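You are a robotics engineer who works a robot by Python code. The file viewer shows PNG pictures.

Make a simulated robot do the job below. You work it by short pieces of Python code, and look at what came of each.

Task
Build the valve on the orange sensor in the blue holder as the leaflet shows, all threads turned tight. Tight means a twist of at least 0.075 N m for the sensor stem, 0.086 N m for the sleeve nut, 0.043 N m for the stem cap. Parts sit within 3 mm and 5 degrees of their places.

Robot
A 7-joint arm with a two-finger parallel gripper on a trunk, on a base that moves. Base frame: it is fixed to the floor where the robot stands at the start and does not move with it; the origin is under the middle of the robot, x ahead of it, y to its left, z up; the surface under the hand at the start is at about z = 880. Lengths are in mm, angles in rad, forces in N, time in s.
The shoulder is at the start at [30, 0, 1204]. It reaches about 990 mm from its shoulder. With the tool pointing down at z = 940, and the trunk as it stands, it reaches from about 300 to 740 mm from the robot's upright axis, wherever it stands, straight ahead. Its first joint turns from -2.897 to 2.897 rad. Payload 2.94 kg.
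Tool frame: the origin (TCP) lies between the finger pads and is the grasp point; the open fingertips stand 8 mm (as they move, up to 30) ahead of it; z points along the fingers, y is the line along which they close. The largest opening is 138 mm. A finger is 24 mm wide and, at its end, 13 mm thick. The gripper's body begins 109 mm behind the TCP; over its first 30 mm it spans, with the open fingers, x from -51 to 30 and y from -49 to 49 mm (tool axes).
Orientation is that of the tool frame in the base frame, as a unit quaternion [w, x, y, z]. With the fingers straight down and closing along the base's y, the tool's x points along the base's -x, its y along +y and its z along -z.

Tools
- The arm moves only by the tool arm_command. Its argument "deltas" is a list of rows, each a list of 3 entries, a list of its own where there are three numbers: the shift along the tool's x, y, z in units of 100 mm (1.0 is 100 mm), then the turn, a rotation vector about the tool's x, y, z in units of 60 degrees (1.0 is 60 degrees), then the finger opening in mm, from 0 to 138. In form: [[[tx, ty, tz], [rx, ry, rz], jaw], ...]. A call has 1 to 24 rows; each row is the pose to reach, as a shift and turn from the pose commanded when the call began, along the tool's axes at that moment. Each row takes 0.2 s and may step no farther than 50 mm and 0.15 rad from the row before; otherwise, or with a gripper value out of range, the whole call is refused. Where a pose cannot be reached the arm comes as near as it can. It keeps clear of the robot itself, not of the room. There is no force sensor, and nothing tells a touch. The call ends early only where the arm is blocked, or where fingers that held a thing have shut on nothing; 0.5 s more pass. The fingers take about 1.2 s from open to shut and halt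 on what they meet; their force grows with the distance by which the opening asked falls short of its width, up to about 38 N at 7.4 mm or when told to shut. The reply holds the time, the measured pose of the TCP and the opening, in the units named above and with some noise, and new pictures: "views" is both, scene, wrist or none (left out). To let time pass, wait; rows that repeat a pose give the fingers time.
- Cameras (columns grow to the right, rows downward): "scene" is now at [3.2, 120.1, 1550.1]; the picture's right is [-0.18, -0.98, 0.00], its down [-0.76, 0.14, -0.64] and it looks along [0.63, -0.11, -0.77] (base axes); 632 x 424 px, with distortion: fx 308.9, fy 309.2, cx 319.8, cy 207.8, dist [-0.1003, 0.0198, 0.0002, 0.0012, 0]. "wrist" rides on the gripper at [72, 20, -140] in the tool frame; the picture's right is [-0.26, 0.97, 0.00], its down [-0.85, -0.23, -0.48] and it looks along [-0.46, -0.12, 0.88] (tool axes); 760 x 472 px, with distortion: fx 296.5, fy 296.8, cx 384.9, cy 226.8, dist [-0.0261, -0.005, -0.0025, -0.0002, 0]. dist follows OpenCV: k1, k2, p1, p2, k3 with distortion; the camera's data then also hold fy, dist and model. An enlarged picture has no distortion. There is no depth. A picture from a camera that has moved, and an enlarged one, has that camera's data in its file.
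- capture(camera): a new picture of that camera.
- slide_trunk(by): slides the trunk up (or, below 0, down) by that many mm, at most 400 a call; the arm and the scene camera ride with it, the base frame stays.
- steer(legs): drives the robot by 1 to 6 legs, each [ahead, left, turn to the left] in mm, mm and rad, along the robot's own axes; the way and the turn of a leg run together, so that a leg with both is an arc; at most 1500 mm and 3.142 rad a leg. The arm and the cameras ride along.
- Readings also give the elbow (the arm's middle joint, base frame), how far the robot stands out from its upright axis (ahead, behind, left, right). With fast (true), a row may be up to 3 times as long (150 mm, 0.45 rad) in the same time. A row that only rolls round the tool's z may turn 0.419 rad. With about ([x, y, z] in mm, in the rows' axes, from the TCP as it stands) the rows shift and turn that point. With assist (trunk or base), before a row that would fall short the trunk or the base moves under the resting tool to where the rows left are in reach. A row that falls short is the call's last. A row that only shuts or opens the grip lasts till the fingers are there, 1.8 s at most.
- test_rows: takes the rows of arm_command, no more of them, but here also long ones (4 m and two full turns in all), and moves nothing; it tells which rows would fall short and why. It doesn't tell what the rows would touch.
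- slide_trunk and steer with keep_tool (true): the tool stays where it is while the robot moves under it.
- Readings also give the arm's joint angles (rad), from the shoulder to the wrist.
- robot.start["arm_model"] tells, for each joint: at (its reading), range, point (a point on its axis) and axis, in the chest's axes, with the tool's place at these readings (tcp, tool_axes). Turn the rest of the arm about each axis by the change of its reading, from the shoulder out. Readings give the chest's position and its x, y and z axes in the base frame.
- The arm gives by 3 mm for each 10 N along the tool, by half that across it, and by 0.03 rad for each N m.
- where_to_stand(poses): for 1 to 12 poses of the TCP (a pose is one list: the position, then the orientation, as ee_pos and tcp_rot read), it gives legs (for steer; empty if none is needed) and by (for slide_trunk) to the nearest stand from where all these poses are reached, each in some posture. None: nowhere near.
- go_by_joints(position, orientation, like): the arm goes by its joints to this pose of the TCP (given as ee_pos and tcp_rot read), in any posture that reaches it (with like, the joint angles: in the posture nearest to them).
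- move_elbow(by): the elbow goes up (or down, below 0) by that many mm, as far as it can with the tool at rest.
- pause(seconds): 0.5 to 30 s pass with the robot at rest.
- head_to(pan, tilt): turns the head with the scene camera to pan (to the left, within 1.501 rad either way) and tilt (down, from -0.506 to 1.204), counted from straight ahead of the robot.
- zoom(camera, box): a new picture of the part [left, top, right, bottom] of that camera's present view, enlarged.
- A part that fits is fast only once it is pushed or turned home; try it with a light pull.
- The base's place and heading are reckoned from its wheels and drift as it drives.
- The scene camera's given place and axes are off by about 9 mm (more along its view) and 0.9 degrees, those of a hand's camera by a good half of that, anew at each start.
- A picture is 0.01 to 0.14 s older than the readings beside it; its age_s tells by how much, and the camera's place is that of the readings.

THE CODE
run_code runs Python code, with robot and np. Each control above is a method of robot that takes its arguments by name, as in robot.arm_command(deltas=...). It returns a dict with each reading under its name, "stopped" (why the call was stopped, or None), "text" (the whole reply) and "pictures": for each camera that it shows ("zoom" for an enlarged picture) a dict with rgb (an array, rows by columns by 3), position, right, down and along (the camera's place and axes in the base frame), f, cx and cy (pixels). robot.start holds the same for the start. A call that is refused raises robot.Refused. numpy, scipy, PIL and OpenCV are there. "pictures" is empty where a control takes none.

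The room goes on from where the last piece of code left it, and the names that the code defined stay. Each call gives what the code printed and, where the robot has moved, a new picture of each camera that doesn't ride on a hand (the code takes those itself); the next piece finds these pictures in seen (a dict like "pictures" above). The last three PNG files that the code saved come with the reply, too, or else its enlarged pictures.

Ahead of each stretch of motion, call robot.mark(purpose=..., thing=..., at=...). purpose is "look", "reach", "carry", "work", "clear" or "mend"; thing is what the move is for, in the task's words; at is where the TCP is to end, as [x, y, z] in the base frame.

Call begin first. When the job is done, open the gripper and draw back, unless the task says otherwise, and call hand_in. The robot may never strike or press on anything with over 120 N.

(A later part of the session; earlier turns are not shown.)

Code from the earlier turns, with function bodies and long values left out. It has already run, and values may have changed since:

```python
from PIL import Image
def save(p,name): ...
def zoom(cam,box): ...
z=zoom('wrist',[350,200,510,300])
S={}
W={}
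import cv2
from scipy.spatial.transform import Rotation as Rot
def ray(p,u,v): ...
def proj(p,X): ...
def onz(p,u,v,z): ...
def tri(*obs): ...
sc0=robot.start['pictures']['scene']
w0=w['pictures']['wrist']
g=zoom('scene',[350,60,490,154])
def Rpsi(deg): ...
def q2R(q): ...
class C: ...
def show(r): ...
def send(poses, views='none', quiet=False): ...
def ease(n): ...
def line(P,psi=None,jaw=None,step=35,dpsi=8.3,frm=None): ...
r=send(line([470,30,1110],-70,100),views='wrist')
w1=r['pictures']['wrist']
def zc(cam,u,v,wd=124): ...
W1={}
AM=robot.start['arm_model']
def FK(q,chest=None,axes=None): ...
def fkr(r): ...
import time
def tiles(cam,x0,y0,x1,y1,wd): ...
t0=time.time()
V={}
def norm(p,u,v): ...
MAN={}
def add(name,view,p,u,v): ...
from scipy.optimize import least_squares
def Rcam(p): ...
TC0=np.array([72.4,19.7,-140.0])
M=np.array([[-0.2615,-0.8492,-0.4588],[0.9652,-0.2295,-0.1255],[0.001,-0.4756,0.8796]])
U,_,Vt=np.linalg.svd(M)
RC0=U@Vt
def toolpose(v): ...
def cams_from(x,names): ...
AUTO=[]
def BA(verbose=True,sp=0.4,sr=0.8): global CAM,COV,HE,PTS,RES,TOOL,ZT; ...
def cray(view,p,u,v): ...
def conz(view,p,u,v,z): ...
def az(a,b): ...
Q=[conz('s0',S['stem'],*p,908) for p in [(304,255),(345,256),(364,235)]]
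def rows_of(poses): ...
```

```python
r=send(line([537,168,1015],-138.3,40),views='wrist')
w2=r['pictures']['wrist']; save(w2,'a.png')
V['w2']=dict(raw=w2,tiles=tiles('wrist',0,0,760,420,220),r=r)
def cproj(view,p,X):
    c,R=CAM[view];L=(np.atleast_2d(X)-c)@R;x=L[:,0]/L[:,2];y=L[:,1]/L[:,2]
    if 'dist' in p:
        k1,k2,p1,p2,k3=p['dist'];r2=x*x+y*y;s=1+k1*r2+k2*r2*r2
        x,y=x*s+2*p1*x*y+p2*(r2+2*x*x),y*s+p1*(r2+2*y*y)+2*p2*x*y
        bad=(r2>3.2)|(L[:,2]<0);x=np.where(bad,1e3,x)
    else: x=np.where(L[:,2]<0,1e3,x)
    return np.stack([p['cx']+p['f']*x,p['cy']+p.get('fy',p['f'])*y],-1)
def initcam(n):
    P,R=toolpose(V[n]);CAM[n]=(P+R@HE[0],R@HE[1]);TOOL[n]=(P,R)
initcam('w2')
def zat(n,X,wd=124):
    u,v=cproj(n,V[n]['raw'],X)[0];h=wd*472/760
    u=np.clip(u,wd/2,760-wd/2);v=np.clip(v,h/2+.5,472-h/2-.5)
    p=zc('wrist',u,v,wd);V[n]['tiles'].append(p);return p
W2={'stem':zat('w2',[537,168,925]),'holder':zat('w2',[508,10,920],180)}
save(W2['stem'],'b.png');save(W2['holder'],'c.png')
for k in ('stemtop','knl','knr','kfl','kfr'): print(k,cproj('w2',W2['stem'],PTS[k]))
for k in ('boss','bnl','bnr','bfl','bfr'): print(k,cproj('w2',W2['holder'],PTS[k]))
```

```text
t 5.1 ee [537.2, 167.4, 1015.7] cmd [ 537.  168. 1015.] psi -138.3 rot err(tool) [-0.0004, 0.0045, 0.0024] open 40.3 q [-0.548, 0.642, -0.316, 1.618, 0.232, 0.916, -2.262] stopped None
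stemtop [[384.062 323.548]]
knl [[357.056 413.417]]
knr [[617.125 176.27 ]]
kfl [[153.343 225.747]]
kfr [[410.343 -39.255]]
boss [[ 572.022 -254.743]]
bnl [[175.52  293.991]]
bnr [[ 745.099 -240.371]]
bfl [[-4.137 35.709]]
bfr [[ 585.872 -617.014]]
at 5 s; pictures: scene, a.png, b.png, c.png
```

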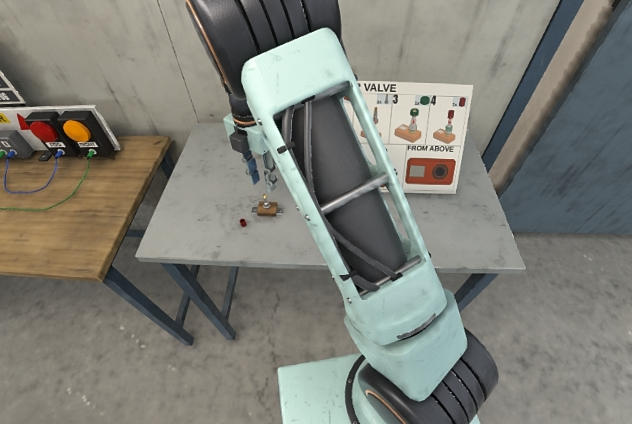

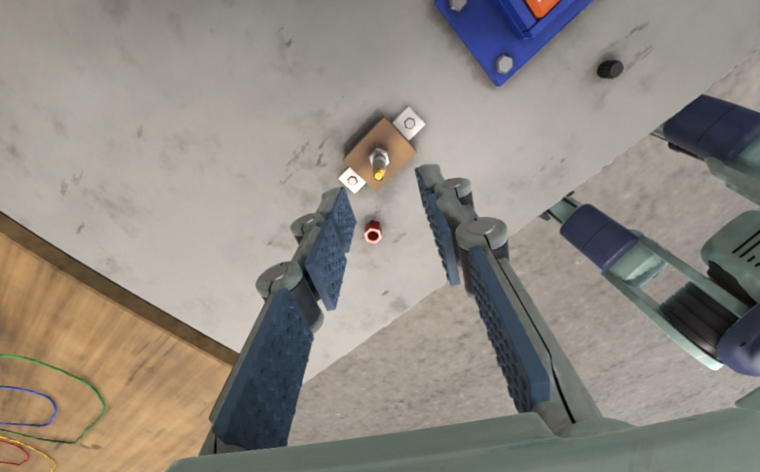

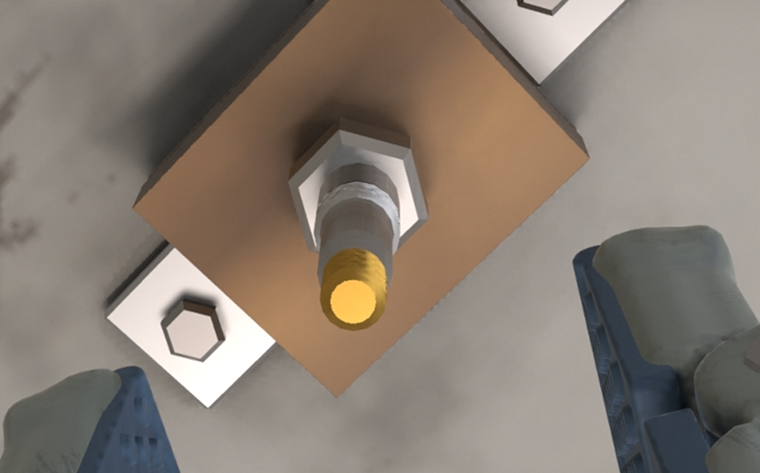

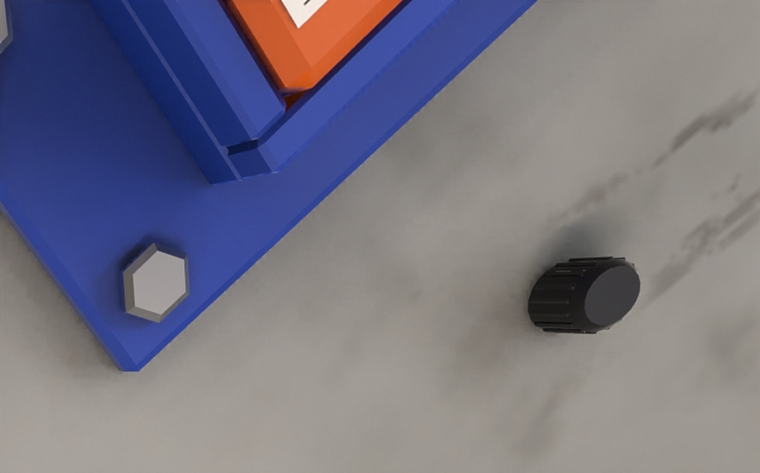

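```python
add('stemtop','w2',W2['stem'],353,301.5);add('knl','w2',W2['stem'],338,397);add('knr','w2',W2['stem'],589,156);add('kfl','w2',W2['stem'],134,208)
add('bnl','w2',W2['holder'],159,283);add('cap','w2',W2['holder'],612,295)
add('kb1','w2',W2['stem'],193,332);add('kb1','w1',W1['stem'],360,344);add('kb1','s0',S['stem'],198,253)
BA()
def ortho(n,z,x0=330,x1=830,y0=-150,y1=470,res=0.5):
    xs=np.arange(x1,x0,-res);ys=np.arange(y1,y0,-res);Y,X=np.meshgrid(ys,xs);G=np.stack([X.ravel(),Y.ravel(),np.full(X.size,z)],1)
    out=np.zeros(X.shape+(3,),np.uint8);F=np.zeros(X.shape)
    c,R=CAM[n];L=(G-c)@R;xn=(L[:,0]/L[:,2]).reshape(X.shape).astype(np.float32);yn=(L[:,1]/L[:,2]).reshape(X.shape).astype(np.float32)
    for p in [V[n]['raw']]+sorted(V[n]['tiles'],key=lambda p:p['f']):
        if 'dist' in p:
            uv=cproj(n,p,G).astype(np.float32);u=uv[:,0].reshape(X.shape);v=uv[:,1].reshape(X.shape)
        else: u=np.float32(p['cx'])+np.float32(p['f'])*xn;v=np.float32(p['cy'])+np.float32(p['f'])*yn
        h,w_=p['rgb'].shape[:2];m=(u>=1)&(u<w_-2)&(v>=1)&(v<h-2)
        if m.any(): out[m]=cv2.remap(p['rgb'],u,v,cv2.INTER_LINEAR)[m];F[m]=p['f']
    return out,F,(x1,y1,res)
ZT=888
Os={n:ortho(n,ZT) for n in V}
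im=np.vstack([np.hstack([Os['w0'][0],Os['w1'][0]]),np.hstack([Os['s0'][0],Os['w2'][0]])])
Image.fromarray(cv2.resize(im,None,fx=.6,fy=.6,interpolation=cv2.INTER_AREA)).save('a.png')
```

```text
HE [-6.132 -2.178  3.541 -5.265  0.699  4.972] sd [1.104 1.116 4.507 2.235 2.887 3.852] ZT 880.0 30.0 med res 0.54 N 14
w0 [-0.018  0.079  0.209  0.301 -0.201 -0.669]
w1 [ 0.165 -0.09  -0.407 -0.442 -0.066  0.18 ]
s0 [-6.77   1.985 14.396  1.986 18.812 -0.371]
w2 [-0.136  0.007  0.175  0.193  0.127  0.451]
boss [511.229 -10.064 933.867] 0.5
bfl [553.026  48.031 897.406] 0.6
bfr [530.534 -56.431 897.566] 0.8
bnl [497.899  59.952 897.54 ] 1.3
bnr [475.118 -44.405 897.894] 0.7
nut [504.881 239.367 903.317] 0.6
cap [423.893  14.556 899.803] 2.0
ring [726.585 107.446 895.236] 0.6
knl [526.321 199.594 901.258] 1.0
knr [515.807 150.607 900.935] 1.2
kfl [565.455 191.044 901.415] 0.4
kfr [554.735 142.047 901.443] 0.1
stemtop [540.552 171.142 950.983] 1.5
kb1 [548.275 206.302 891.089] 1.3
at 5 s; pictures: a.png
```

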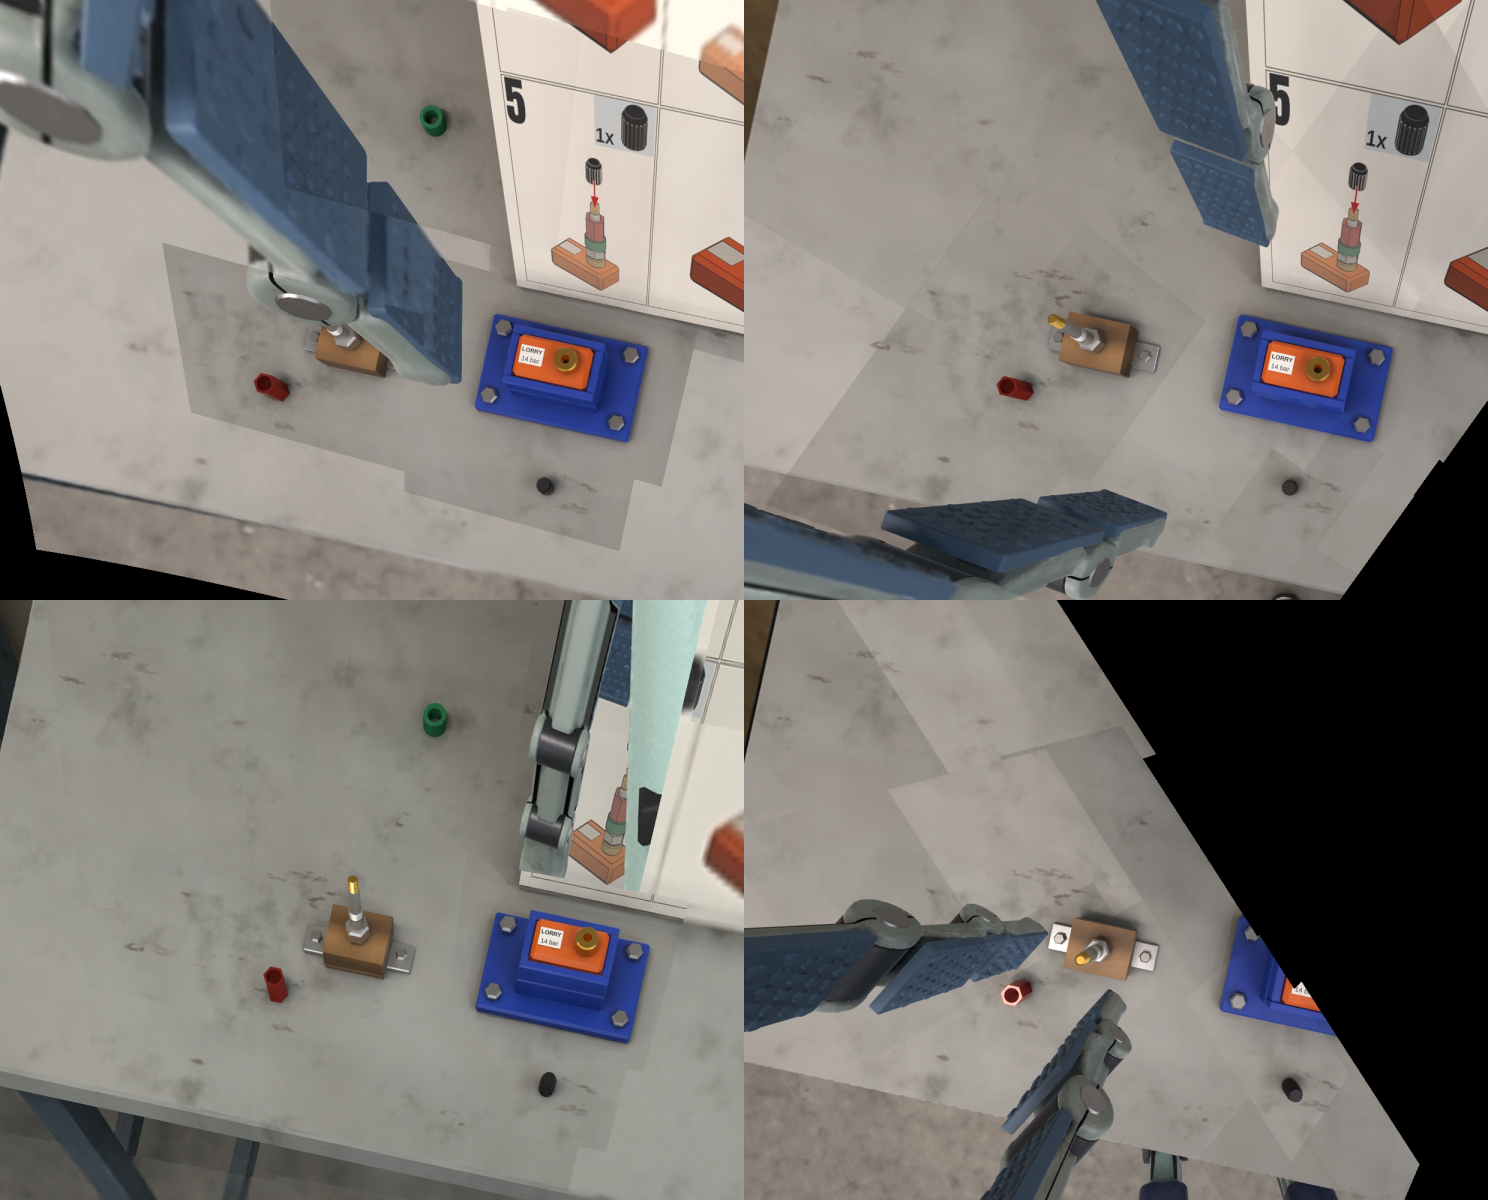

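```python
GX1,GY1,GRES=830,470,0.5
xs=np.arange(GX1,330,-GRES);ys=np.arange(GY1,-300,-GRES);GYY,GXX=np.meshgrid(ys,xs)
def hp_ortho(n,z):
    G=np.stack([GXX.ravel(),GYY.ravel(),np.full(GXX.size,z)],1);sh=GXX.shape
    c,R=CAM[n];L=(G-c)@R;ok=(L[:,2]>0).reshape(sh);xn=(L[:,0]/L[:,2]).reshape(sh).astype(np.float32);yn=(L[:,1]/L[:,2]).reshape(sh).astype(np.float32)
    acc=np.zeros(sh,np.float32);ws=np.zeros(sh,np.float32)
    for p in [V[n]['raw']]+V[n]['tiles']:
        if 'dist' in p:
            uv=cproj(n,p,G).astype(np.float32);u=uv[:,0].reshape(sh);v=uv[:,1].reshape(sh)
        else: u=np.float32(p['cx'])+np.float32(p['f'])*xn;v=np.float32(p['cy'])+np.float32(p['f'])*yn
        h,w_=p['rgb'].shape[:2];m=(u>=1)&(u<w_-2)&(v>=1)&(v<h-2)&ok
        if m.sum()<100: continue
        gl=np.log(p['rgb'].astype(np.float32).mean(2)+5)
        I=cv2.remap(cv2.GaussianBlur(gl,(0,0),0.6),u,v,cv2.INTER_LINEAR)*m;mf=m.astype(np.float32)
        b=lambda s:cv2.GaussianBlur(I,(0,0),s)/(cv2.GaussianBlur(mf,(0,0),s)+1e-6)
        wgt=np.clip(cv2.GaussianBlur(mf,(0,0),5)*2-1,0,1)**3*mf*(0.02 if 'dist' in p else 1)
        acc+=(b(1.2)-b(6))*wgt;ws+=wgt
    return acc/(ws+1e-9),ws>0.01,(c.copy(),R.copy(),z)
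def freemask():
    m=np.ones(GXX.shape,bool)
    for (x,y,rad) in [(540,171,55),(505,239,28),(424,14,22),(726,107,25),(514,2,85),(580,173,18)]: m&=np.hypot(GXX-x,GYY-y)>rad
    m&=~((GXX>555+0.2*(GYY-40))&(GYY<85)); m&=GXX>365+0.2*(GYY-40)
    return m
FM=freemask()
def match(ref='s0',names=None,z=None,h=18,sr=7):
    global AUTO,KP
    z=ZT if z is None else z
    for n in (names or V): V[n]['hp']=hp_ortho(n,z)
    A,mA,camA=V[ref]['hp']
    kp=cv2.goodFeaturesToTrack(np.clip(A,-.15,.15),500,0.002,20,mask=(FM&mA&(cv2.dilate((np.abs(A)>0.3).astype(np.uint8),np.ones((35,35)))==0)).astype(np.uint8),blockSize=15)[:,0].astype(int)
    def nxy(cam,j,i):
        c,R,z=cam;L=(np.array([GX1-i*GRES,GY1-j*GRES,z])-c)@R;return L[:2]/L[2]
    AUTO=[];cnt={n:0 for n in V}
    for j,i in kp:
        if min(i,j)<h+sr or i>=A.shape[0]-h-sr or j>=A.shape[1]-h-sr: continue
        T=A[i-h:i+h+1,j-h:j+h+1];o={ref:nxy(camA,j,i)}
        for n in V:
            if n==ref or 'hp' not in V[n]: continue
            B,mB,camB=V[n]['hp'];sl=np.s_[i-h-sr:i+h+sr+1,j-h-sr:j+h+sr+1]
            if not mB[sl].all(): continue
            cc=cv2.matchTemplate(B[sl],T,cv2.TM_CCOEFF_NORMED);a,b=np.unravel_index(cc.argmax(),cc.shape)
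            if cc[a,b]<0.8 or a in(0,2*sr) or b in (0,2*sr): continue
            yy,xx=np.mgrid[-1:2,-1:2];Dm=np.stack([np.ones(9),xx.ravel(),yy.ravel(),xx.ravel()**2,xx.ravel()*yy.ravel(),yy.ravel()**2],1)
            k=np.linalg.lstsq(Dm,cc[a-1:a+2,b-1:b+2].ravel(),rcond=None)[0];dd=-np.linalg.solve([[2*k[3],k[4]],[k[4],2*k[5]]],k[1:3])
            if np.abs(dd).max()>1: continue
            o[n]=nxy(camB,j+b-sr+dd[0],i+a-sr+dd[1]);cnt[n]+=1
        if len(o)>=2: AUTO.append(('table',o))
    print('matches',cnt)
t0=time.time()
match(z=885);ZT=885;BA(False);match();BA();print(time.time()-t0)
```

```text
matches {'w0': 153, 'w1': 304, 's0': 0, 'w2': 225}
HE [-7.184 -2.261  2.861 -3.03   0.924  5.938] sd [0.343 0.36  1.729 0.41  0.476 0.663] ZT 885.82 1.78 med res 0.24 N 362
matches {'w0': 157, 'w1': 303, 's0': 0, 'w2': 223}
HE [-7.254 -2.29   3.197 -2.988  1.118  5.76 ] sd [0.321 0.345 1.379 0.4   0.412 0.543] ZT 885.49 1.53 med res 0.26 N 365
w0 [ 0.029 -0.113 -0.044  1.716  1.241 -1.104]
w1 [-0.067  0.141 -0.173 -0.237 -0.529  0.357]
s0 [-5.273 -0.065 14.694  5.598 20.77  -0.053]
w2 [ 0.073 -0.007  0.209  1.624  0.416  0.556]
boss [511.286  -9.304 933.181] 0.6
bfl [553.016  48.847 896.886] 1.1
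bfr [530.634 -55.795 896.478] 1.0
bnl [497.538  60.508 898.151] 1.5
bnr [474.954 -43.693 897.379] 0.9
nut [504.635 239.763 903.965] 1.1
cap [423.598  15.217 900.414] 2.4
ring [726.839 108.069 894.156] 0.3
knl [526.001 199.914 901.901] 1.5
knr [515.478 151.018 901.575] 1.8
kfl [565.055 191.425 901.853] 0.8
kfr [554.416 142.708 901.682] 0.6
stemtop [540.184 171.513 951.589] 0.8
kb1 [547.899 206.677 891.515] 1.8
12.39293384552002
at 5 s; pictures: none, as the robot has not moved
```

```python
W2['fing']=zc('wrist',385,205,170);save(W2['fing'],'a.png')
W2['f2']=zc('wrist',385,250,280);save(W2['f2'],'b.png')
S['f2']=zc('scene',262,180,100);save(S['f2'],'c.png')
```

```text
at 5 s; pictures: a.png, b.png, c.png
```

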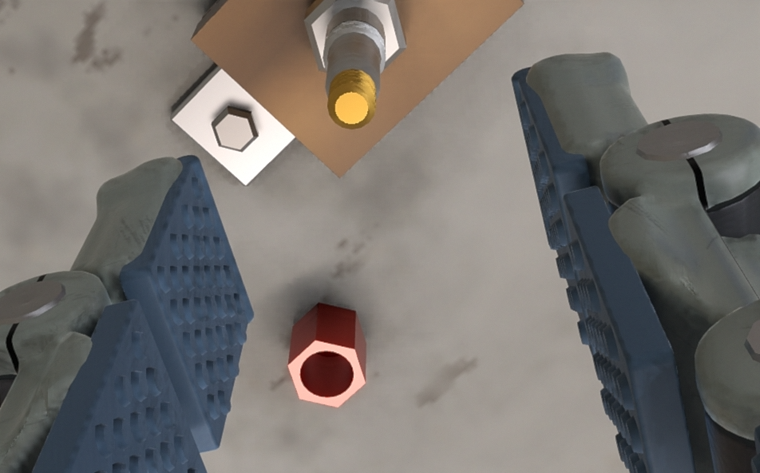

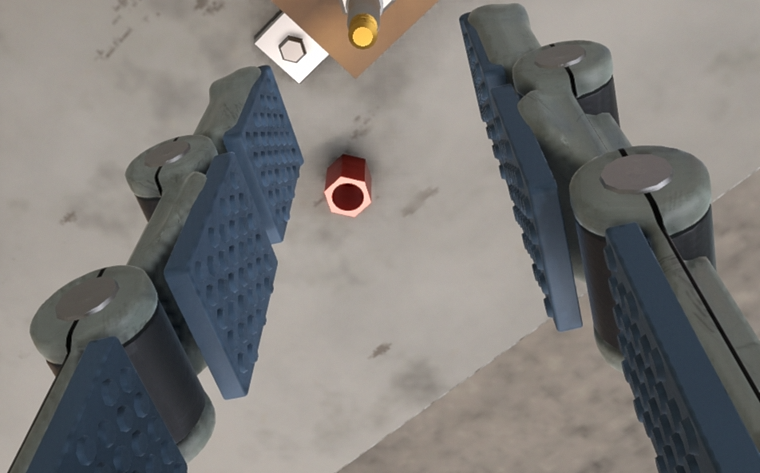

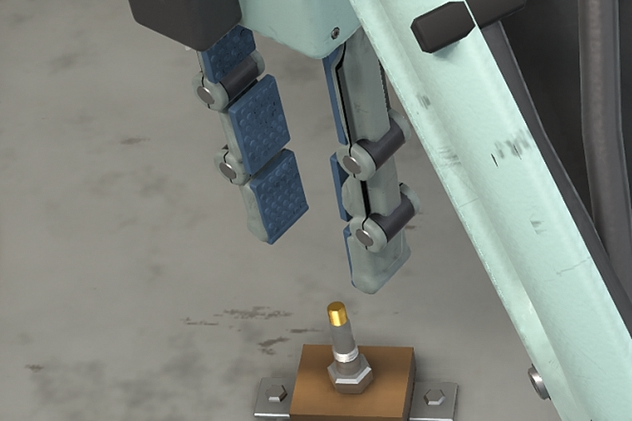

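```python
def ctri(*obs):
    A=np.zeros((3,3));b=np.zeros(3);R=[]
    for n,p,u,v in obs:
        o,d=cray(n,p,u,v);M=np.eye(3)-np.outer(d,d);w_=1 if n[0]=='w' else 0.1;A+=M*w_;b+=M@o*w_;R.append((o,M))
    X=np.linalg.solve(A,b)
    return X,[round(float(np.linalg.norm(M@(X-o))),2) for o,M in R]
def intool(n,X): P,R=TOOL[n];return R.T@(X-P)
for nm,pw,a,b in [('-y distal pin','f2',(167,153),(227,170)),('+y distal pin','f2',(559,54),(364,238)),('-y mid pin','f2',(87,298),(204,94)),('+y mid pin','f2',(636,174),(351,163)),
   ('-y tip +x','fing',(196,156),(272,244)),('-y tip -x','fing',(254,317),(308,208)),('-y pad top +x','fing',(151,270),(256,188)),('-y pad top -x','fing',(220,446),(293,151))]:
    X,e=ctri(('w2',W2[pw],*a),('s0',S['f2'],*b));print(nm,intool('w2',X),e,X)
def tray(p,u,v):
    xy=norm(p,u,v);d=HE[1]@np.array([xy[0],xy[1],1]);return HE[0],d/np.linalg.norm(d)
def sym(p,a,b,p2=None):
    o,d=tray(p,*a);o2,d2=tray(p2 or p,*b);m=np.array([1,-1,1]);o2=o2*m;d2=d2*m
    t=np.linalg.lstsq(np.stack([d,-d2],1),o2-o,rcond=None)[0];return o+t[0]*d,o2+t[1]*d2
print(HE[0])
print('sym distal',sym(W2['f2'],(167,153),(559,54)));print('sym mid',sym(W2['f2'],(87,298),(636,174)));print('sym tip',sym(W2['fing'],(196,156),(512,76)))
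def tplane(p,u,v,ax,val):
    o,d=tray(p,u,v);return o+d*(val-o[ax])/d[ax]
for zt in (24,27,30): print(zt,[tplane(W2['fing'],*a,2,zt) for a in [(196,156),(254,317),(512,76)]])
```

```text
-y distal pin [  3.518 -45.738  10.669] [0.71, 7.12] [ 570.034  199.943 1004.767]
+y distal pin [ 5.59  35.167  3.694] [1.46, 14.59] [ 517.674  138.225 1011.688]
-y mid pin [  1.079 -49.341 -33.628] [0.35, 3.52] [ 570.494  204.318 1049.06 ]
+y mid pin [  3.518  36.844 -39.961] [1.38, 13.83] [ 514.894  138.416 1055.335]
-y tip +x [  4.513 -27.383  45.379] [0.9, 9.01] [558.644 185.541 970.046]
-y tip -x [ -1.777 -15.62    2.982] [0.81, 8.07] [ 546.003  181.016 1012.416]
-y pad top +x [  3.054 -29.448  11.424] [0.74, 7.43] [ 558.839  188.1   1003.998]
-y pad top -x [ -0.024 -16.105 -27.459] [0.64, 6.35] [ 547.551  180.253 1042.862]
[  65.146   17.41  -136.803]
sym distal (array([ 15.057, -33.604, -16.265]), array([ 14.894, -33.605, -16.333]))
sym mid (array([ 15.248, -34.399, -56.225]), array([ 14.817, -34.406, -56.496]))
sym tip (array([ 13.686, -20.203,  19.063]), array([ 13.252, -20.209,  18.919]))
24 [array([ 12.056, -21.395,  24.   ]), array([-12.343, -21.463,  24.   ]), array([11.559, 20.301, 24.   ])]
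27 [array([ 11.065, -22.119,  27.   ]), array([-13.789, -22.188,  27.   ]), array([10.559, 20.355, 27.   ])]
30 [array([ 10.075, -22.843,  30.   ]), array([-15.234, -22.913,  30.   ]), array([ 9.56 , 20.409, 30.   ])]
at 5 s; pictures: none, as the robot has not moved
```

```python
for nm,pw,a,b in [('-y tip +x','fing',(196,156),(308,208)),('-y tip -x','fing',(254,317),(272,244)),('-y pad top +x','fing',(151,270),(293,151)),('-y pad top -x','fing',(220,446),(256,188))]:
    X,e=ctri(('w2',W2[pw],*a),('s0',S['f2'],*b));print(nm,intool('w2',X),e,X)
def circ(c,rad,n=60,a0=0):
    a=np.radians(a0)+np.linspace(0,2*np.pi,n+1);return np.array(c)+np.stack([rad*np.cos(a),rad*np.sin(a),0*a],1)
def overlay(n,p,curves,box=None,sc=3,gamma=1.0):
    uv=[cproj(n,p,c) for c in curves]
    if box is None:
        a=np.vstack(uv);m=(a.min(0)+a.max(0))/2;hw=max((a.max(0)-a.min(0)).max()/2+15,20);box=[m[0]-hw*0.75,m[1]-hw,m[0]+hw*0.75,m[1]+hw];sc=400/hw
    Mx=np.array([[sc,0,-box[0]*sc],[0,sc,-box[1]*sc]]);size=(int(round((box[2]-box[0])*sc)),int(round((box[3]-box[1])*sc)))
    im=cv2.warpAffine(p['rgb'],Mx,size,flags=cv2.INTER_CUBIC)
    if gamma!=1: im=(255*(im/255.)**gamma).astype(np.uint8)
    cols=[(255,0,0),(0,255,0),(0,120,255),(255,0,255),(0,255,255),(255,255,0)]
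    for i,a in enumerate(uv):
        cv2.polylines(im,[np.round((a-box[:2])*sc*16).astype(np.int32)],False,cols[i%6],1,cv2.LINE_AA,4)
    return im
sx,sy=PTS['stemtop'][:2]
def stem_model(x,y,z0,ang):
    return [circ([x,y,z0],9.81,6,ang),circ([x,y,z0+7],9.81,6,ang),circ([x,y,z0+8],5.65),circ([x,y,z0+19],5.75),circ([x,y,z0+40],4.75),circ([x,y,z0+49.8],2.7)]
cur=stem_model(sx,sy,901.75,18.3)
Image.fromarray(np.hstack([overlay('w2',W2['stem'],cur),overlay('w1',W1['stem'],cur),overlay('s0',S['stem'],cur)])).save('a.png')
```

```text
-y tip +x [ 12.379 -21.153  23.037] [0.01, 0.1] [560.302 175.686 992.407]
-y tip -x [-11.635 -21.082  22.574] [0.04, 0.38] [542.341 191.628 992.799]
-y pad top +x [ 12.293 -22.115  -9.831] [0.0, 0.02] [ 560.789  176.508 1025.275]
-y pad top -x [-11.255 -22.379  -9.29 ] [0.02, 0.24] [ 543.402  192.387 1024.665]
at 5 s; pictures: a.png
```

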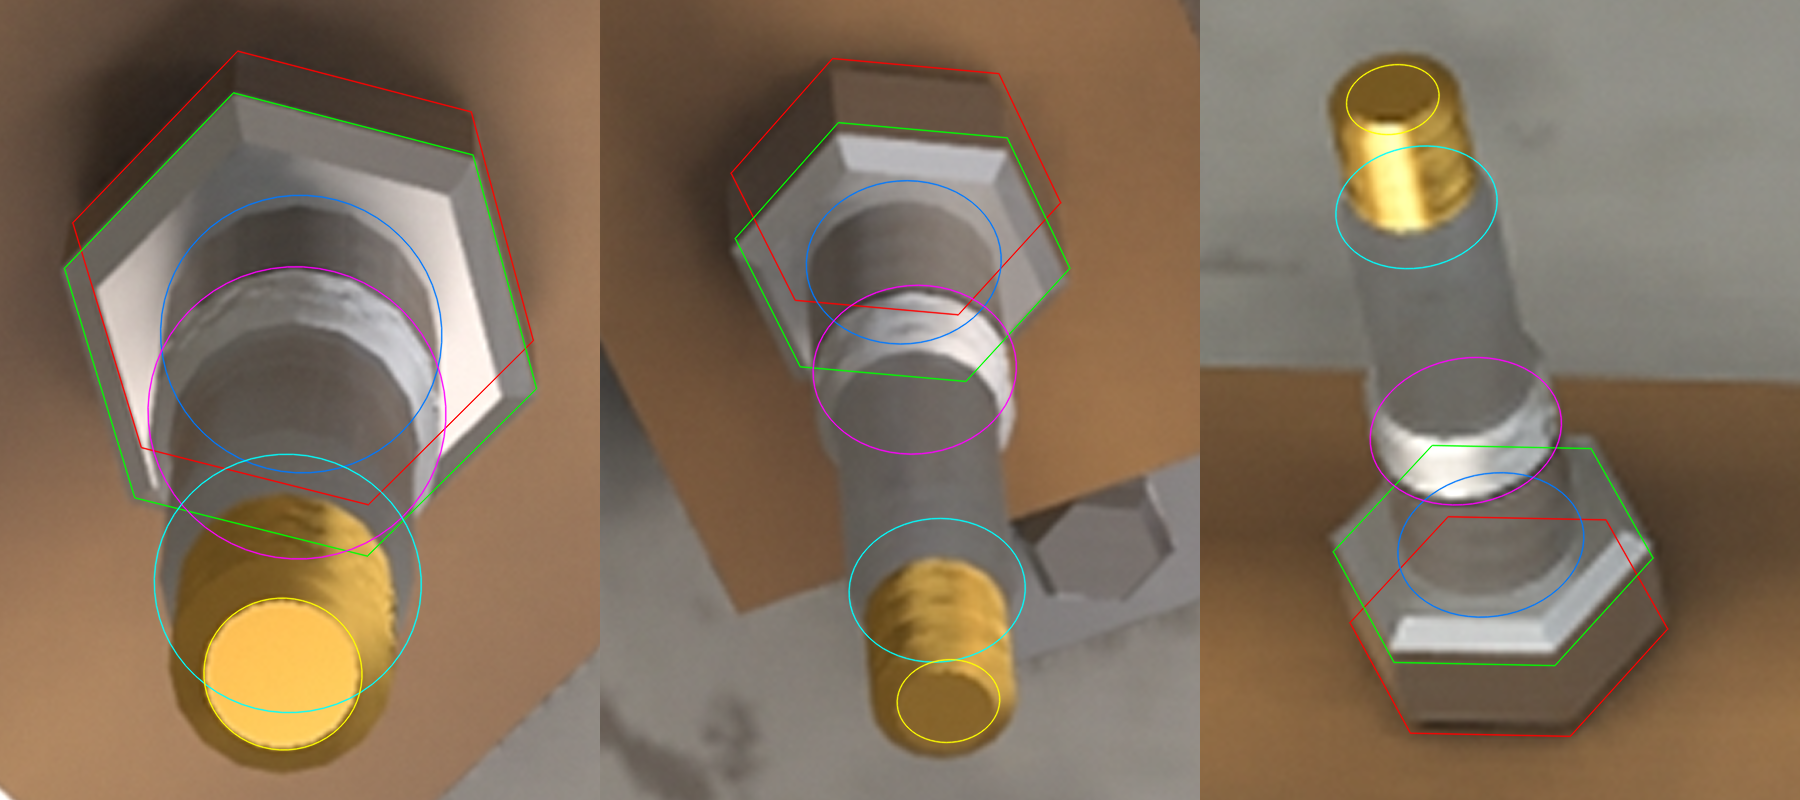

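```python
TIPC=HE[1].T@(np.array([0.3,-0.45,23.0])-HE[0])
def BA(verbose=True,sp=0.35,sr=1.0,iters=8):
    global CAM,TOOL,HE,PTS,ZT,RES,COV
    names=list(V)
    for n in names:
        if n[0]=='w': V[n]['tp']=toolpose(V[n])
    man=[(k,o) for k,o in MAN.items() if len(o)>=2]
    tracks=[('man',o) for k,o in man]+AUTO
    N=len(tracks);O=np.zeros((N,len(names),2));Mk=np.zeros((N,len(names)))
    for i,(k,o) in enumerate(tracks):
        for n,xy in o.items(): O[i,names.index(n)]=xy;Mk[i,names.index(n)]=1
    tab=np.array([k=='table' for k,o in tracks]); sig=np.array([0.0005 if k=='man' else 0.0005 for k,o in tracks])
    def pts(x):
        cam,_,he=cams_from(x,names);Cs=np.array([cam[n][0] for n in names]);Rs=np.array([cam[n][1] for n in names])
        D=np.einsum('vij,nvj->nvi',Rs,np.concatenate([O,np.ones((N,len(names),1))],2));D/=np.linalg.norm(D,axis=2,keepdims=True)
        Mm=(np.eye(3)-D[...,None]*D[...,None,:]);w=Mk.copy()
        nn=np.array([x[-3]/1000,x[-2]/1000,1]);dd=nn@np.array([510,100,x[-1]])
        for it in range(2):
            Mw=Mm*w[...,None,None];A=Mw.sum(1);b=np.einsum('nvij,vj->ni',Mw,Cs)
            A[tab]+=1e3*np.outer(nn,nn);b[tab]+=1e3*nn*dd
            X=np.linalg.solve(A,b[...,None])[...,0]
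            w=Mk*(400/np.linalg.norm(X[:,None]-Cs,axis=2))**2
        L=np.einsum('vij,nvi->nvj',Rs,X[:,None]-Cs)
        return X,(L[...,:2]/L[...,2:]-O)*Mk[...,None]/sig[:,None,None],he
    pr=[5,5,5,8,8,8]
    for n in names: pr+=[sp]*3+[sr]*3 if n[0]=='w' else [12]*3+[15]*3
    pr=np.array(pr+[1.5,1.5,30.]);x0=np.zeros(len(pr));x0[-1]=885
    def f(x):
        X,E,he=pts(x)
        return np.concatenate([E[Mk>0].ravel(),(x-x0)/pr,(he[0]+he[1]@TIPC-[0,0,23])/[0.25,0.15,0.01]])
    x=x0.copy()
    for i,n in enumerate(names):
        if 'd' in V[n]: x[6+6*i:12+6*i]=V[n]['d']
    x[:6]=C.he;x[-1]=ZT;no=int(Mk.sum())
    for it in range(iters):
        e=f(x);J=np.stack([(f(x+0.01*np.eye(len(x))[i])-e)/0.01 for i in range(len(x))],1)
        s=np.linalg.norm(e[:2*no].reshape(-1,2),axis=1);kk=[10,4][it] if it<2 else 1.2;w=np.ones(len(e));w[:2*no]=np.repeat(1/(1+(s/kk)**2),2)
        H=J.T@(J*w[:,None]);x=x-np.linalg.solve(H,J.T@(w*e))
    CAM,TOOL,HE=cams_from(x,names);X,E,_=pts(x);ZT=x[-1];C.he=x[:6];C.tilt=x[-3:-1]
    for i,n in enumerate(names): V[n]['d']=x[6+6*i:12+6*i]
    PTS={k:X[i] for i,(k,o) in enumerate(man)};RES=(X[len(man):],np.linalg.norm(E,axis=2).max(1)[len(man):])
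    COV=np.linalg.inv(H);sd=np.sqrt(np.diag(COV))
    print('HE',x[:6],'sd',sd[:6],'tilt,ZT',x[-3:],sd[-3:],'med res',np.median(np.linalg.norm(E[Mk>0],axis=1)).round(2),'N',N,'tip',HE[0]+HE[1]@TIPC)
    if verbose:
        for n in names: print(n,V[n]['d'])
        for i,(k,o) in enumerate(man): print(k,X[i],np.linalg.norm(E[i],axis=1).max().round(1))
BA()
print('tool now',TOOL['w2'][0],C.P)
for op,p,a,b in [(138.2,w0,(113,345),(707,223)),(99.2,w1,(193,302),(592,214)),(40.3,W2['f2'],(87,298),(636,174))]:
    print(op,sym(p,a,b),tplane(p,*a,0,14),tplane(p,*b,0,14))
```

```text
HE [-7.653 -1.892  3.155 -2.356  1.192  4.386] sd [0.24  0.237 0.048 0.696 1.173 1.974] tilt,ZT [ -0.707   1.848 886.145] [0.782 0.661 0.58 ] med res 0.3 N 365 tip [ 0.001 -0.036 23.   ]
w0 [-0.047 -0.11  -0.085  0.82   0.356 -1.032]
w1 [ 0.035  0.03  -0.152 -0.945 -0.86   0.39 ]
s0 [-4.962  0.311 13.91   3.761 20.41   1.125]
w2 [0.016 0.08  0.225 0.397 0.934 0.593]
boss [511.082  -9.238 933.86 ] 0.6
bfl [552.664  48.8   897.58 ] 1.2
bfr [530.462 -55.675 897.31 ] 1.0
bnl [497.281  60.371 898.793] 1.6
bnr [474.873 -43.666 898.167] 0.9
nut [504.136 239.322 904.314] 1.0
cap [423.538  15.074 901.09 ] 2.4
ring [726.039 108.096 894.843] 0.4
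knl [525.51  199.557 902.336] 1.5
knr [515.069 150.738 902.082] 1.8
kfl [564.501 191.13  902.329] 0.8
kfr [553.936 142.495 902.246] 0.6
stemtop [539.687 171.3   951.985] 0.8
kb1 [547.362 206.317 891.978] 1.8
tool now [ 536.86   168.273 1015.407] [ 537.  168. 1015.]
138.2 (array([ 14.641, -83.776, -76.012]), array([ 13.583, -83.834, -76.98 ])) [ 14.    -85.076 -75.233] [ 14.     83.296 -77.468]
99.2 (array([ 12.16 , -67.264, -58.27 ]), array([ 11.438, -67.286, -58.777])) [ 14.    -64.288 -61.018] [ 14.     64.908 -62.528]
40.3 (array([ 13.608, -35.256, -54.25 ]), array([ 13.242, -35.261, -54.48 ])) [ 14.    -34.849 -54.883] [ 14.     35.004 -55.692]
at 5 s; pictures: none, as the robot has not moved
```

```python
tgt=np.array([539.8,171.1,927.2])
poses=[([538.5,169.6,1005],-138.3,34),([539.8,171.1,985],-138.3,28),([539.8,171.1,963],-138.3,28),([539.8,171.1,944],-138.3,28),([539.8,171.1,932],-138.3,28),(tgt,-138.3,28)]
r=send(poses,views='wrist')
X={}  # extra (non-BA) views
def reg(n,r,full=False):
    p=r['pictures']['wrist'] if 'wrist' in r['pictures'] else robot.capture(camera='wrist')['pictures']['wrist']
    v=dict(raw=p,tiles=tiles('wrist',0,0,760,420,220) if full else [],r=r);X[n]=v
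    if full: V[n]=v
    P,R=toolpose(v);CAM[n]=(P+R@HE[0],R@HE[1]);TOOL[n]=(P,R)
    print(n,'tool',P,'minus cmd',P-C.P,'tip',P+R@[0,0,23],'rot err',Rot.from_matrix(Rpsi(C.psi).T@R).as_rotvec()*1000)
    return v
for n in V: X[n]=V[n]
def zat(n,Q,wd=124):
    u,v=cproj(n,X[n]['raw'],Q)[0];h=wd*472/760
    u=np.clip(u,wd/2,760-wd/2);v=np.clip(v,h/2+.5,472-h/2-.5)
    p=zc('wrist',u,v,wd);X[n]['tiles'].append(p);return p
reg('w3',r,True);save(X['w3']['raw'],'a.png')
W3=zat('w3',[539.7,171.3,920]);sx,sy=PTS['stemtop'][:2]
def stem_model(x,y,z0,ang):
    return [circ([x,y,z0+1.5],9.81,6,ang),circ([x,y,z0+8.5],9.81,6,ang),circ([x,y,z0+10],5.65),circ([x,y,z0+19],5.75),circ([x,y,z0+40],4.75),circ([x,y,z0+49.8],2.7)]
Image.fromarray(overlay('w3',W3,stem_model(sx,sy,902.2,18.3),[0,0,760,473],2)).save('b.png')
```

```text
t 6.7 ee [540.3, 171.5, 927.6] cmd [539.8 171.1 927.2] psi -138.3 rot err(tool) [0.0014, 0.0037, 0.0024] open 27.4 q [-0.522, 0.794, -0.276, 1.63, 0.283, 0.754, -2.293] stopped None
w3 tool [540.349 171.561 927.56 ] minus cmd [0.549 0.461 0.36 ] tip [540.424 171.514 904.56 ] rot err [0.631 3.795 2.521]
Traceback (most recent call last):
  File "code19", line 22, in <module>
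    Image.fromarray(overlay('w3',W3,stem_model(sx,sy,902.2,18.3),[0,0,760,473],2)).save('b.png')
                    ~~~~~~~^^^^^^^^^^^^^^^^^^^^^^^^^^^^^^^^^^^^^^^^^^^^^^^^^^^^^^
  File "code17", line 11, in overlay
    im=cv2.warpAffine(p['rgb'],Mx,size,flags=cv2.INTER_CUBIC)
cv2.error: OpenCV(4.12.0) /io/opencv/modules/imgproc/src/imgwarp.cpp:2729: error: (-215:Assertion failed) (M0.type() == CV_32F || M0.type() == CV_64F) && M0.rows == 2 && M0.cols == 3 in function 'warpAffine'
at 7 s; pictures: scene, a.png
```

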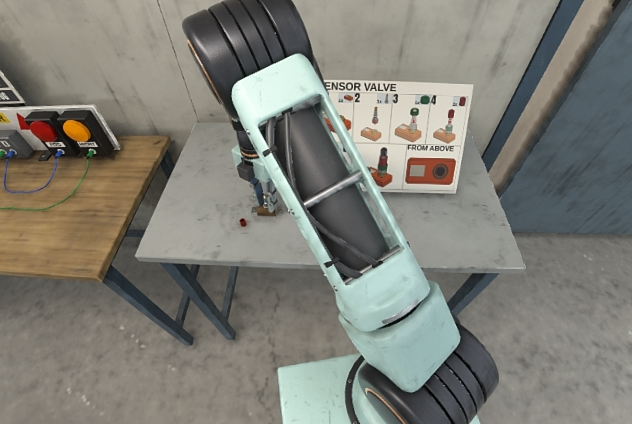

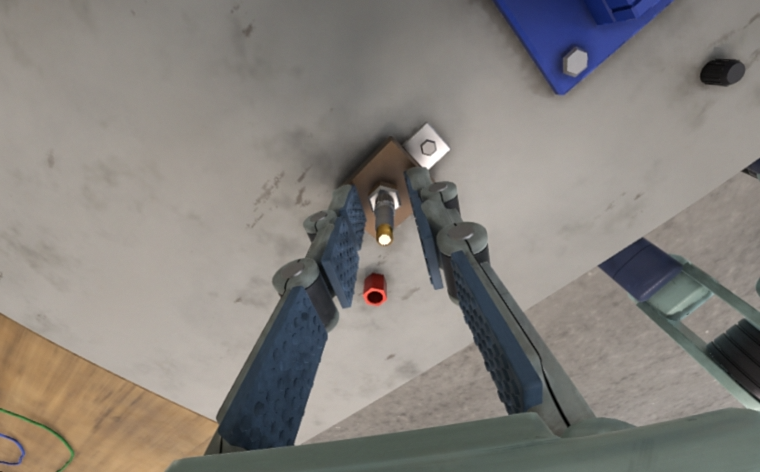

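```python
def ov(n,p,curves,name,sc=2.0,box=None,gamma=1.0):
    Image.fromarray(overlay(n,p,curves,box or [0,0,p['rgb'].shape[1],p['rgb'].shape[0]],float(sc),gamma)).save(name)
ov('w3',W3,stem_model(sx,sy,902.2,18.3),'b.png')
match(names=['w3']);BA()
print(intool('w3',PTS['stemtop']),TOOL['w3'][0])
```

```text
matches {'w0': 157, 'w1': 303, 's0': 0, 'w2': 223, 'w3': 172}
HE [-7.651 -1.918  3.16  -2.442  1.457  3.763] sd [0.232 0.222 0.042 0.605 1.054 1.804] tilt,ZT [ -0.723   1.801 885.72 ] [0.7   0.584 0.409] med res 0.34 N 366 tip [-0.02  -0.032 23.   ]
w0 [-0.055 -0.143 -0.016  0.989  0.357 -1.038]
w1 [ 0.047  0.108 -0.186 -0.92  -0.844  0.409]
s0 [-5.477  0.096 14.204  3.919 20.377  1.901]
w2 [0.11  0.366 0.103 0.349 0.825 0.609]
w3 [-0.098 -0.33   0.087  0.185 -0.025 -0.018]
boss [511.217  -9.084 933.521] 0.6
bfl [552.811  49.046 897.192] 1.2
bfr [530.652 -55.55  896.93 ] 1.0
bnl [497.366  60.592 898.398] 1.5
bnr [474.999 -43.568 897.788] 0.9
nut [504.104 239.736 903.936] 1.0
cap [423.577  15.197 900.688] 2.4
ring [726.363 108.544 894.428] 0.4
knl [525.527 199.942 901.955] 1.5
knr [515.11  151.065 901.697] 1.8
kfl [564.565 191.537 901.94 ] 0.8
kfr [554.023 142.843 901.852] 0.6
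stemtop [539.732 171.663 951.65 ] 0.8
kb1 [547.398 206.729 891.576] 1.8
[ -0.586   0.006 -24.005] [540.251 171.231 927.647]
at 7 s; pictures: b.png
```

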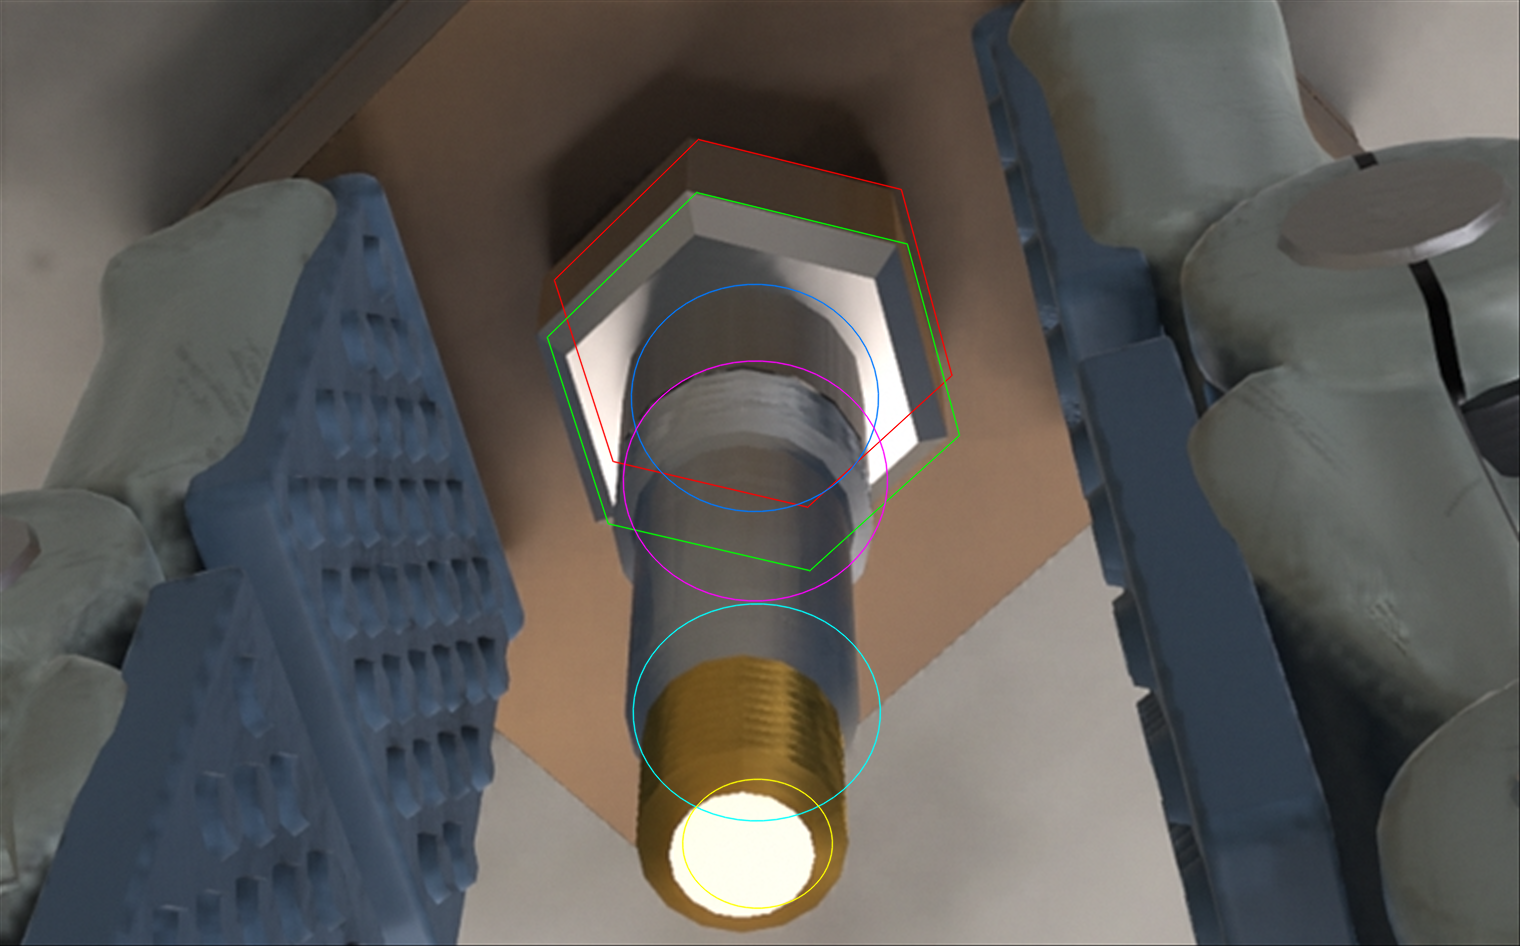

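```python
tgt=np.array([539.45,171.4,926.2])
r=send([(tgt,-138.3,22),(tgt,-138.3,13.5)],views='wrist')
reg('g1',r);G1=zat('g1',[539.7,171.3,920]);sx,sy=PTS['stemtop'][:2]
ov('g1',G1,stem_model(sx,sy,901.85,18.3),'b.png')
```

```text
t 7.5 ee [539.7, 170.6, 926.7] cmd [539.45 171.4  926.2 ] psi -138.3 rot err(tool) [0.0014, 0.0037, 0.0024] open 17.1 q [-0.522, 0.798, -0.274, 1.63, 0.284, 0.75, -2.293] stopped None
g1 tool [540.006 171.096 926.229] minus cmd [ 0.556 -0.304  0.029] tip [540.086 171.052 903.229] rot err [0.882 3.859 2.188]
at 8 s; pictures: scene, b.png
```

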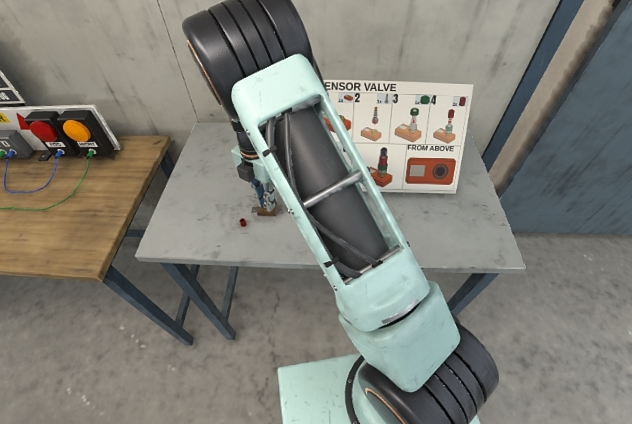

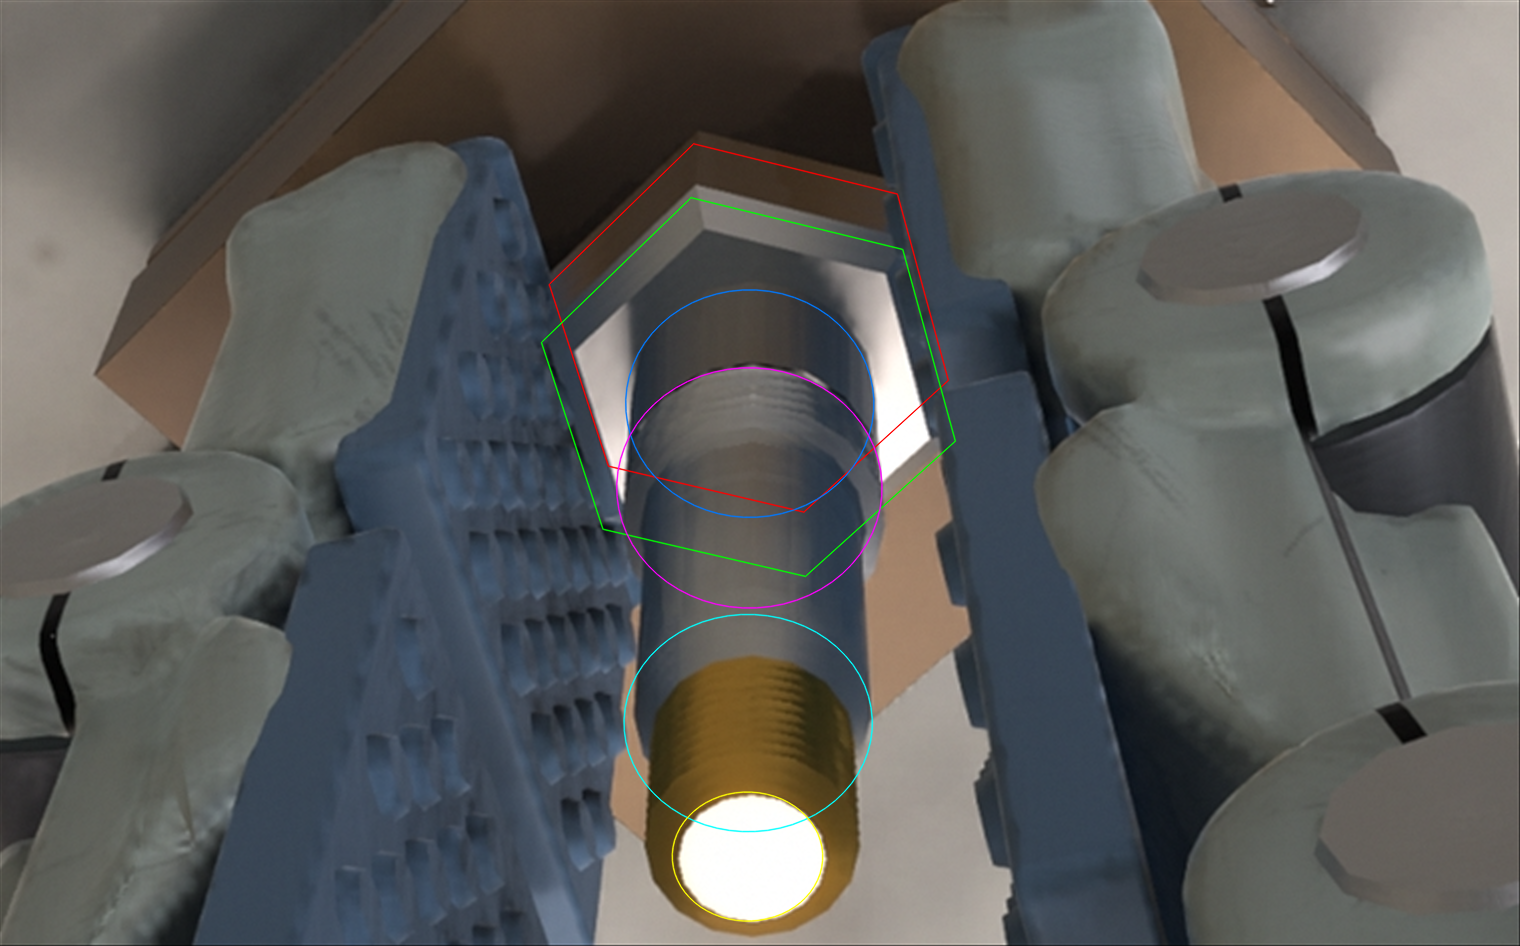

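```python
from scipy.interpolate import splprep,splev
def path(wps,psi=None,jaw=None,step=36,dpsi=8.2,a=0.1,b=0.9,rad=25):
    # rounded polyline through wps, eased; the turn and the jaw change run between shares a and b of the way
    psi=C.psi if psi is None else psi; jaw=C.jaw if jaw is None else jaw
    W_=[C.P]+[np.array(w,float) for w in wps];Q=[W_[0]]
    for p0,p1,p2 in zip(W_,W_[1:],W_[2:]):
        l0=np.linalg.norm(p1-p0);l1=np.linalg.norm(p2-p1);u=p1+(p0-p1)*min(rad/l0,.5);v=p1+(p2-p1)*min(rad/l1,.5)
        Q+=[(1-t)**2*u+2*t*(1-t)*p1+t*t*v for t in np.linspace(0,1,12)]
    Q=np.array(Q+[W_[-1]]);s=np.r_[0,np.cumsum(np.linalg.norm(np.diff(Q,axis=0),axis=1))];L=s[-1]
    for n in range(2,25):
        w=np.minimum(np.minimum(np.arange(1,n+1),np.arange(n,0,-1)),3.);t=np.cumsum(w)/w.sum()
        g=np.clip((t-a)/(b-a),0,1)
        if np.diff(np.r_[0,t]).max()*L<=step and np.diff(np.r_[0,g]).max()*abs(psi-C.psi)<=dpsi: break
    else: raise ValueError('too long')
    return [(np.array([np.interp(ti*L,s,Q[:,k]) for k in range(3)]),C.psi+(psi-C.psi)*gi,C.jaw+(jaw-C.jaw)*gi) for ti,gi in zip(t,g)]
robot.mark(purpose='carry',thing='sensor stem',at=[511,-9,962])
poses=path([[539.45,171.4,985],[511,-9,1005]],psi=-146,a=0.25)
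for p in poses: print(p)
r=send(poses,views='wrist')
reg('w4',r,True);save(X['w4']['raw'],'a.png')
W4=zat('w4',[511.2,-9.1,965]);
def boss_model(c): return [circ(c,3),circ(c,8),circ(np.array(c)-[0,0,1],9),circ(np.array(c)-[0,0,7],9)]
ov('w4',W4,boss_model(PTS['boss']),'b.png')
S4=zc('scene',332,190,60);save(S4,'c.png')
```

```text
(array([539.45 , 171.4  , 937.354]), np.float64(-138.3), np.float64(13.5))
(array([539.45 , 171.4  , 959.662]), np.float64(-138.3), np.float64(13.5))
(array([536.885, 155.132, 985.927]), np.float64(-138.72307692307695), np.float64(13.5))
(array([531.727, 122.427, 990.429]), np.float64(-140.41538461538462), np.float64(13.5))
(array([526.545,  89.57 , 994.072]), np.float64(-142.1076923076923), np.float64(13.5))
(array([521.363,  56.714, 997.715]), np.float64(-143.8), np.float64(13.5))
(array([ 516.182,   23.857, 1001.357]), np.float64(-145.4923076923077), np.float64(13.5))
(array([ 512.727,    1.952, 1003.786]), np.float64(-146.0), np.float64(13.5))
(array([ 511.,   -9., 1005.]), np.float64(-146.0), np.float64(13.5))
t 8.7 ee [534.4, 125.9, 988.6] cmd [ 511.   -9. 1005.] psi -146.0 rot err(tool) [0.0082, -0.0004, 0.1007] open 13.5 q [-0.471, 0.646, -0.307, 1.696, 0.255, 0.834, -2.398] stopped stopped in row 4: the held thing left the tool; the commanded pose is now the measured one
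STOPPED time_s: 8.7
ee_pos: [534.4, 125.9, 988.6]
tcp_rot: [-0.004, 0.94, -0.34, 0.001]
opening: 13.5
joint angles: [-0.471, 0.646, -0.307, 1.696, 0.255, 0.834, -2.398]
elbow: [254.1, 99.6, 1471.1]
joints allow a turn about the tool's z of: [5.934, -1.571]
trunk travel left (down, up): [-423.0, 31.0]
robot x, y, heading: [-1.6, -3.0, 0.004]
stands out: [597.0, 283.0, 283.0, 283.0]
chest position: [0.9, -0.5, 1202.6]
chest axes: [[1.0, 0.0, 0.0], [0.0, 1.0, 0.0006], [0.0, -0.0006, 1.0]]
head pan, tilt: [-0.178, 0.883]
stopped in row 4: the held thing left the tool; the commanded pose is now the measured one
w4 tool [533.886 126.141 988.79 ] minus cmd [ 22.886 135.141 -16.21 ] tip [533.969 126.29  965.79 ] rot err [  7.35   -0.961 100.169]
at 9 s; pictures: scene, a.png, b.png, c.png
```

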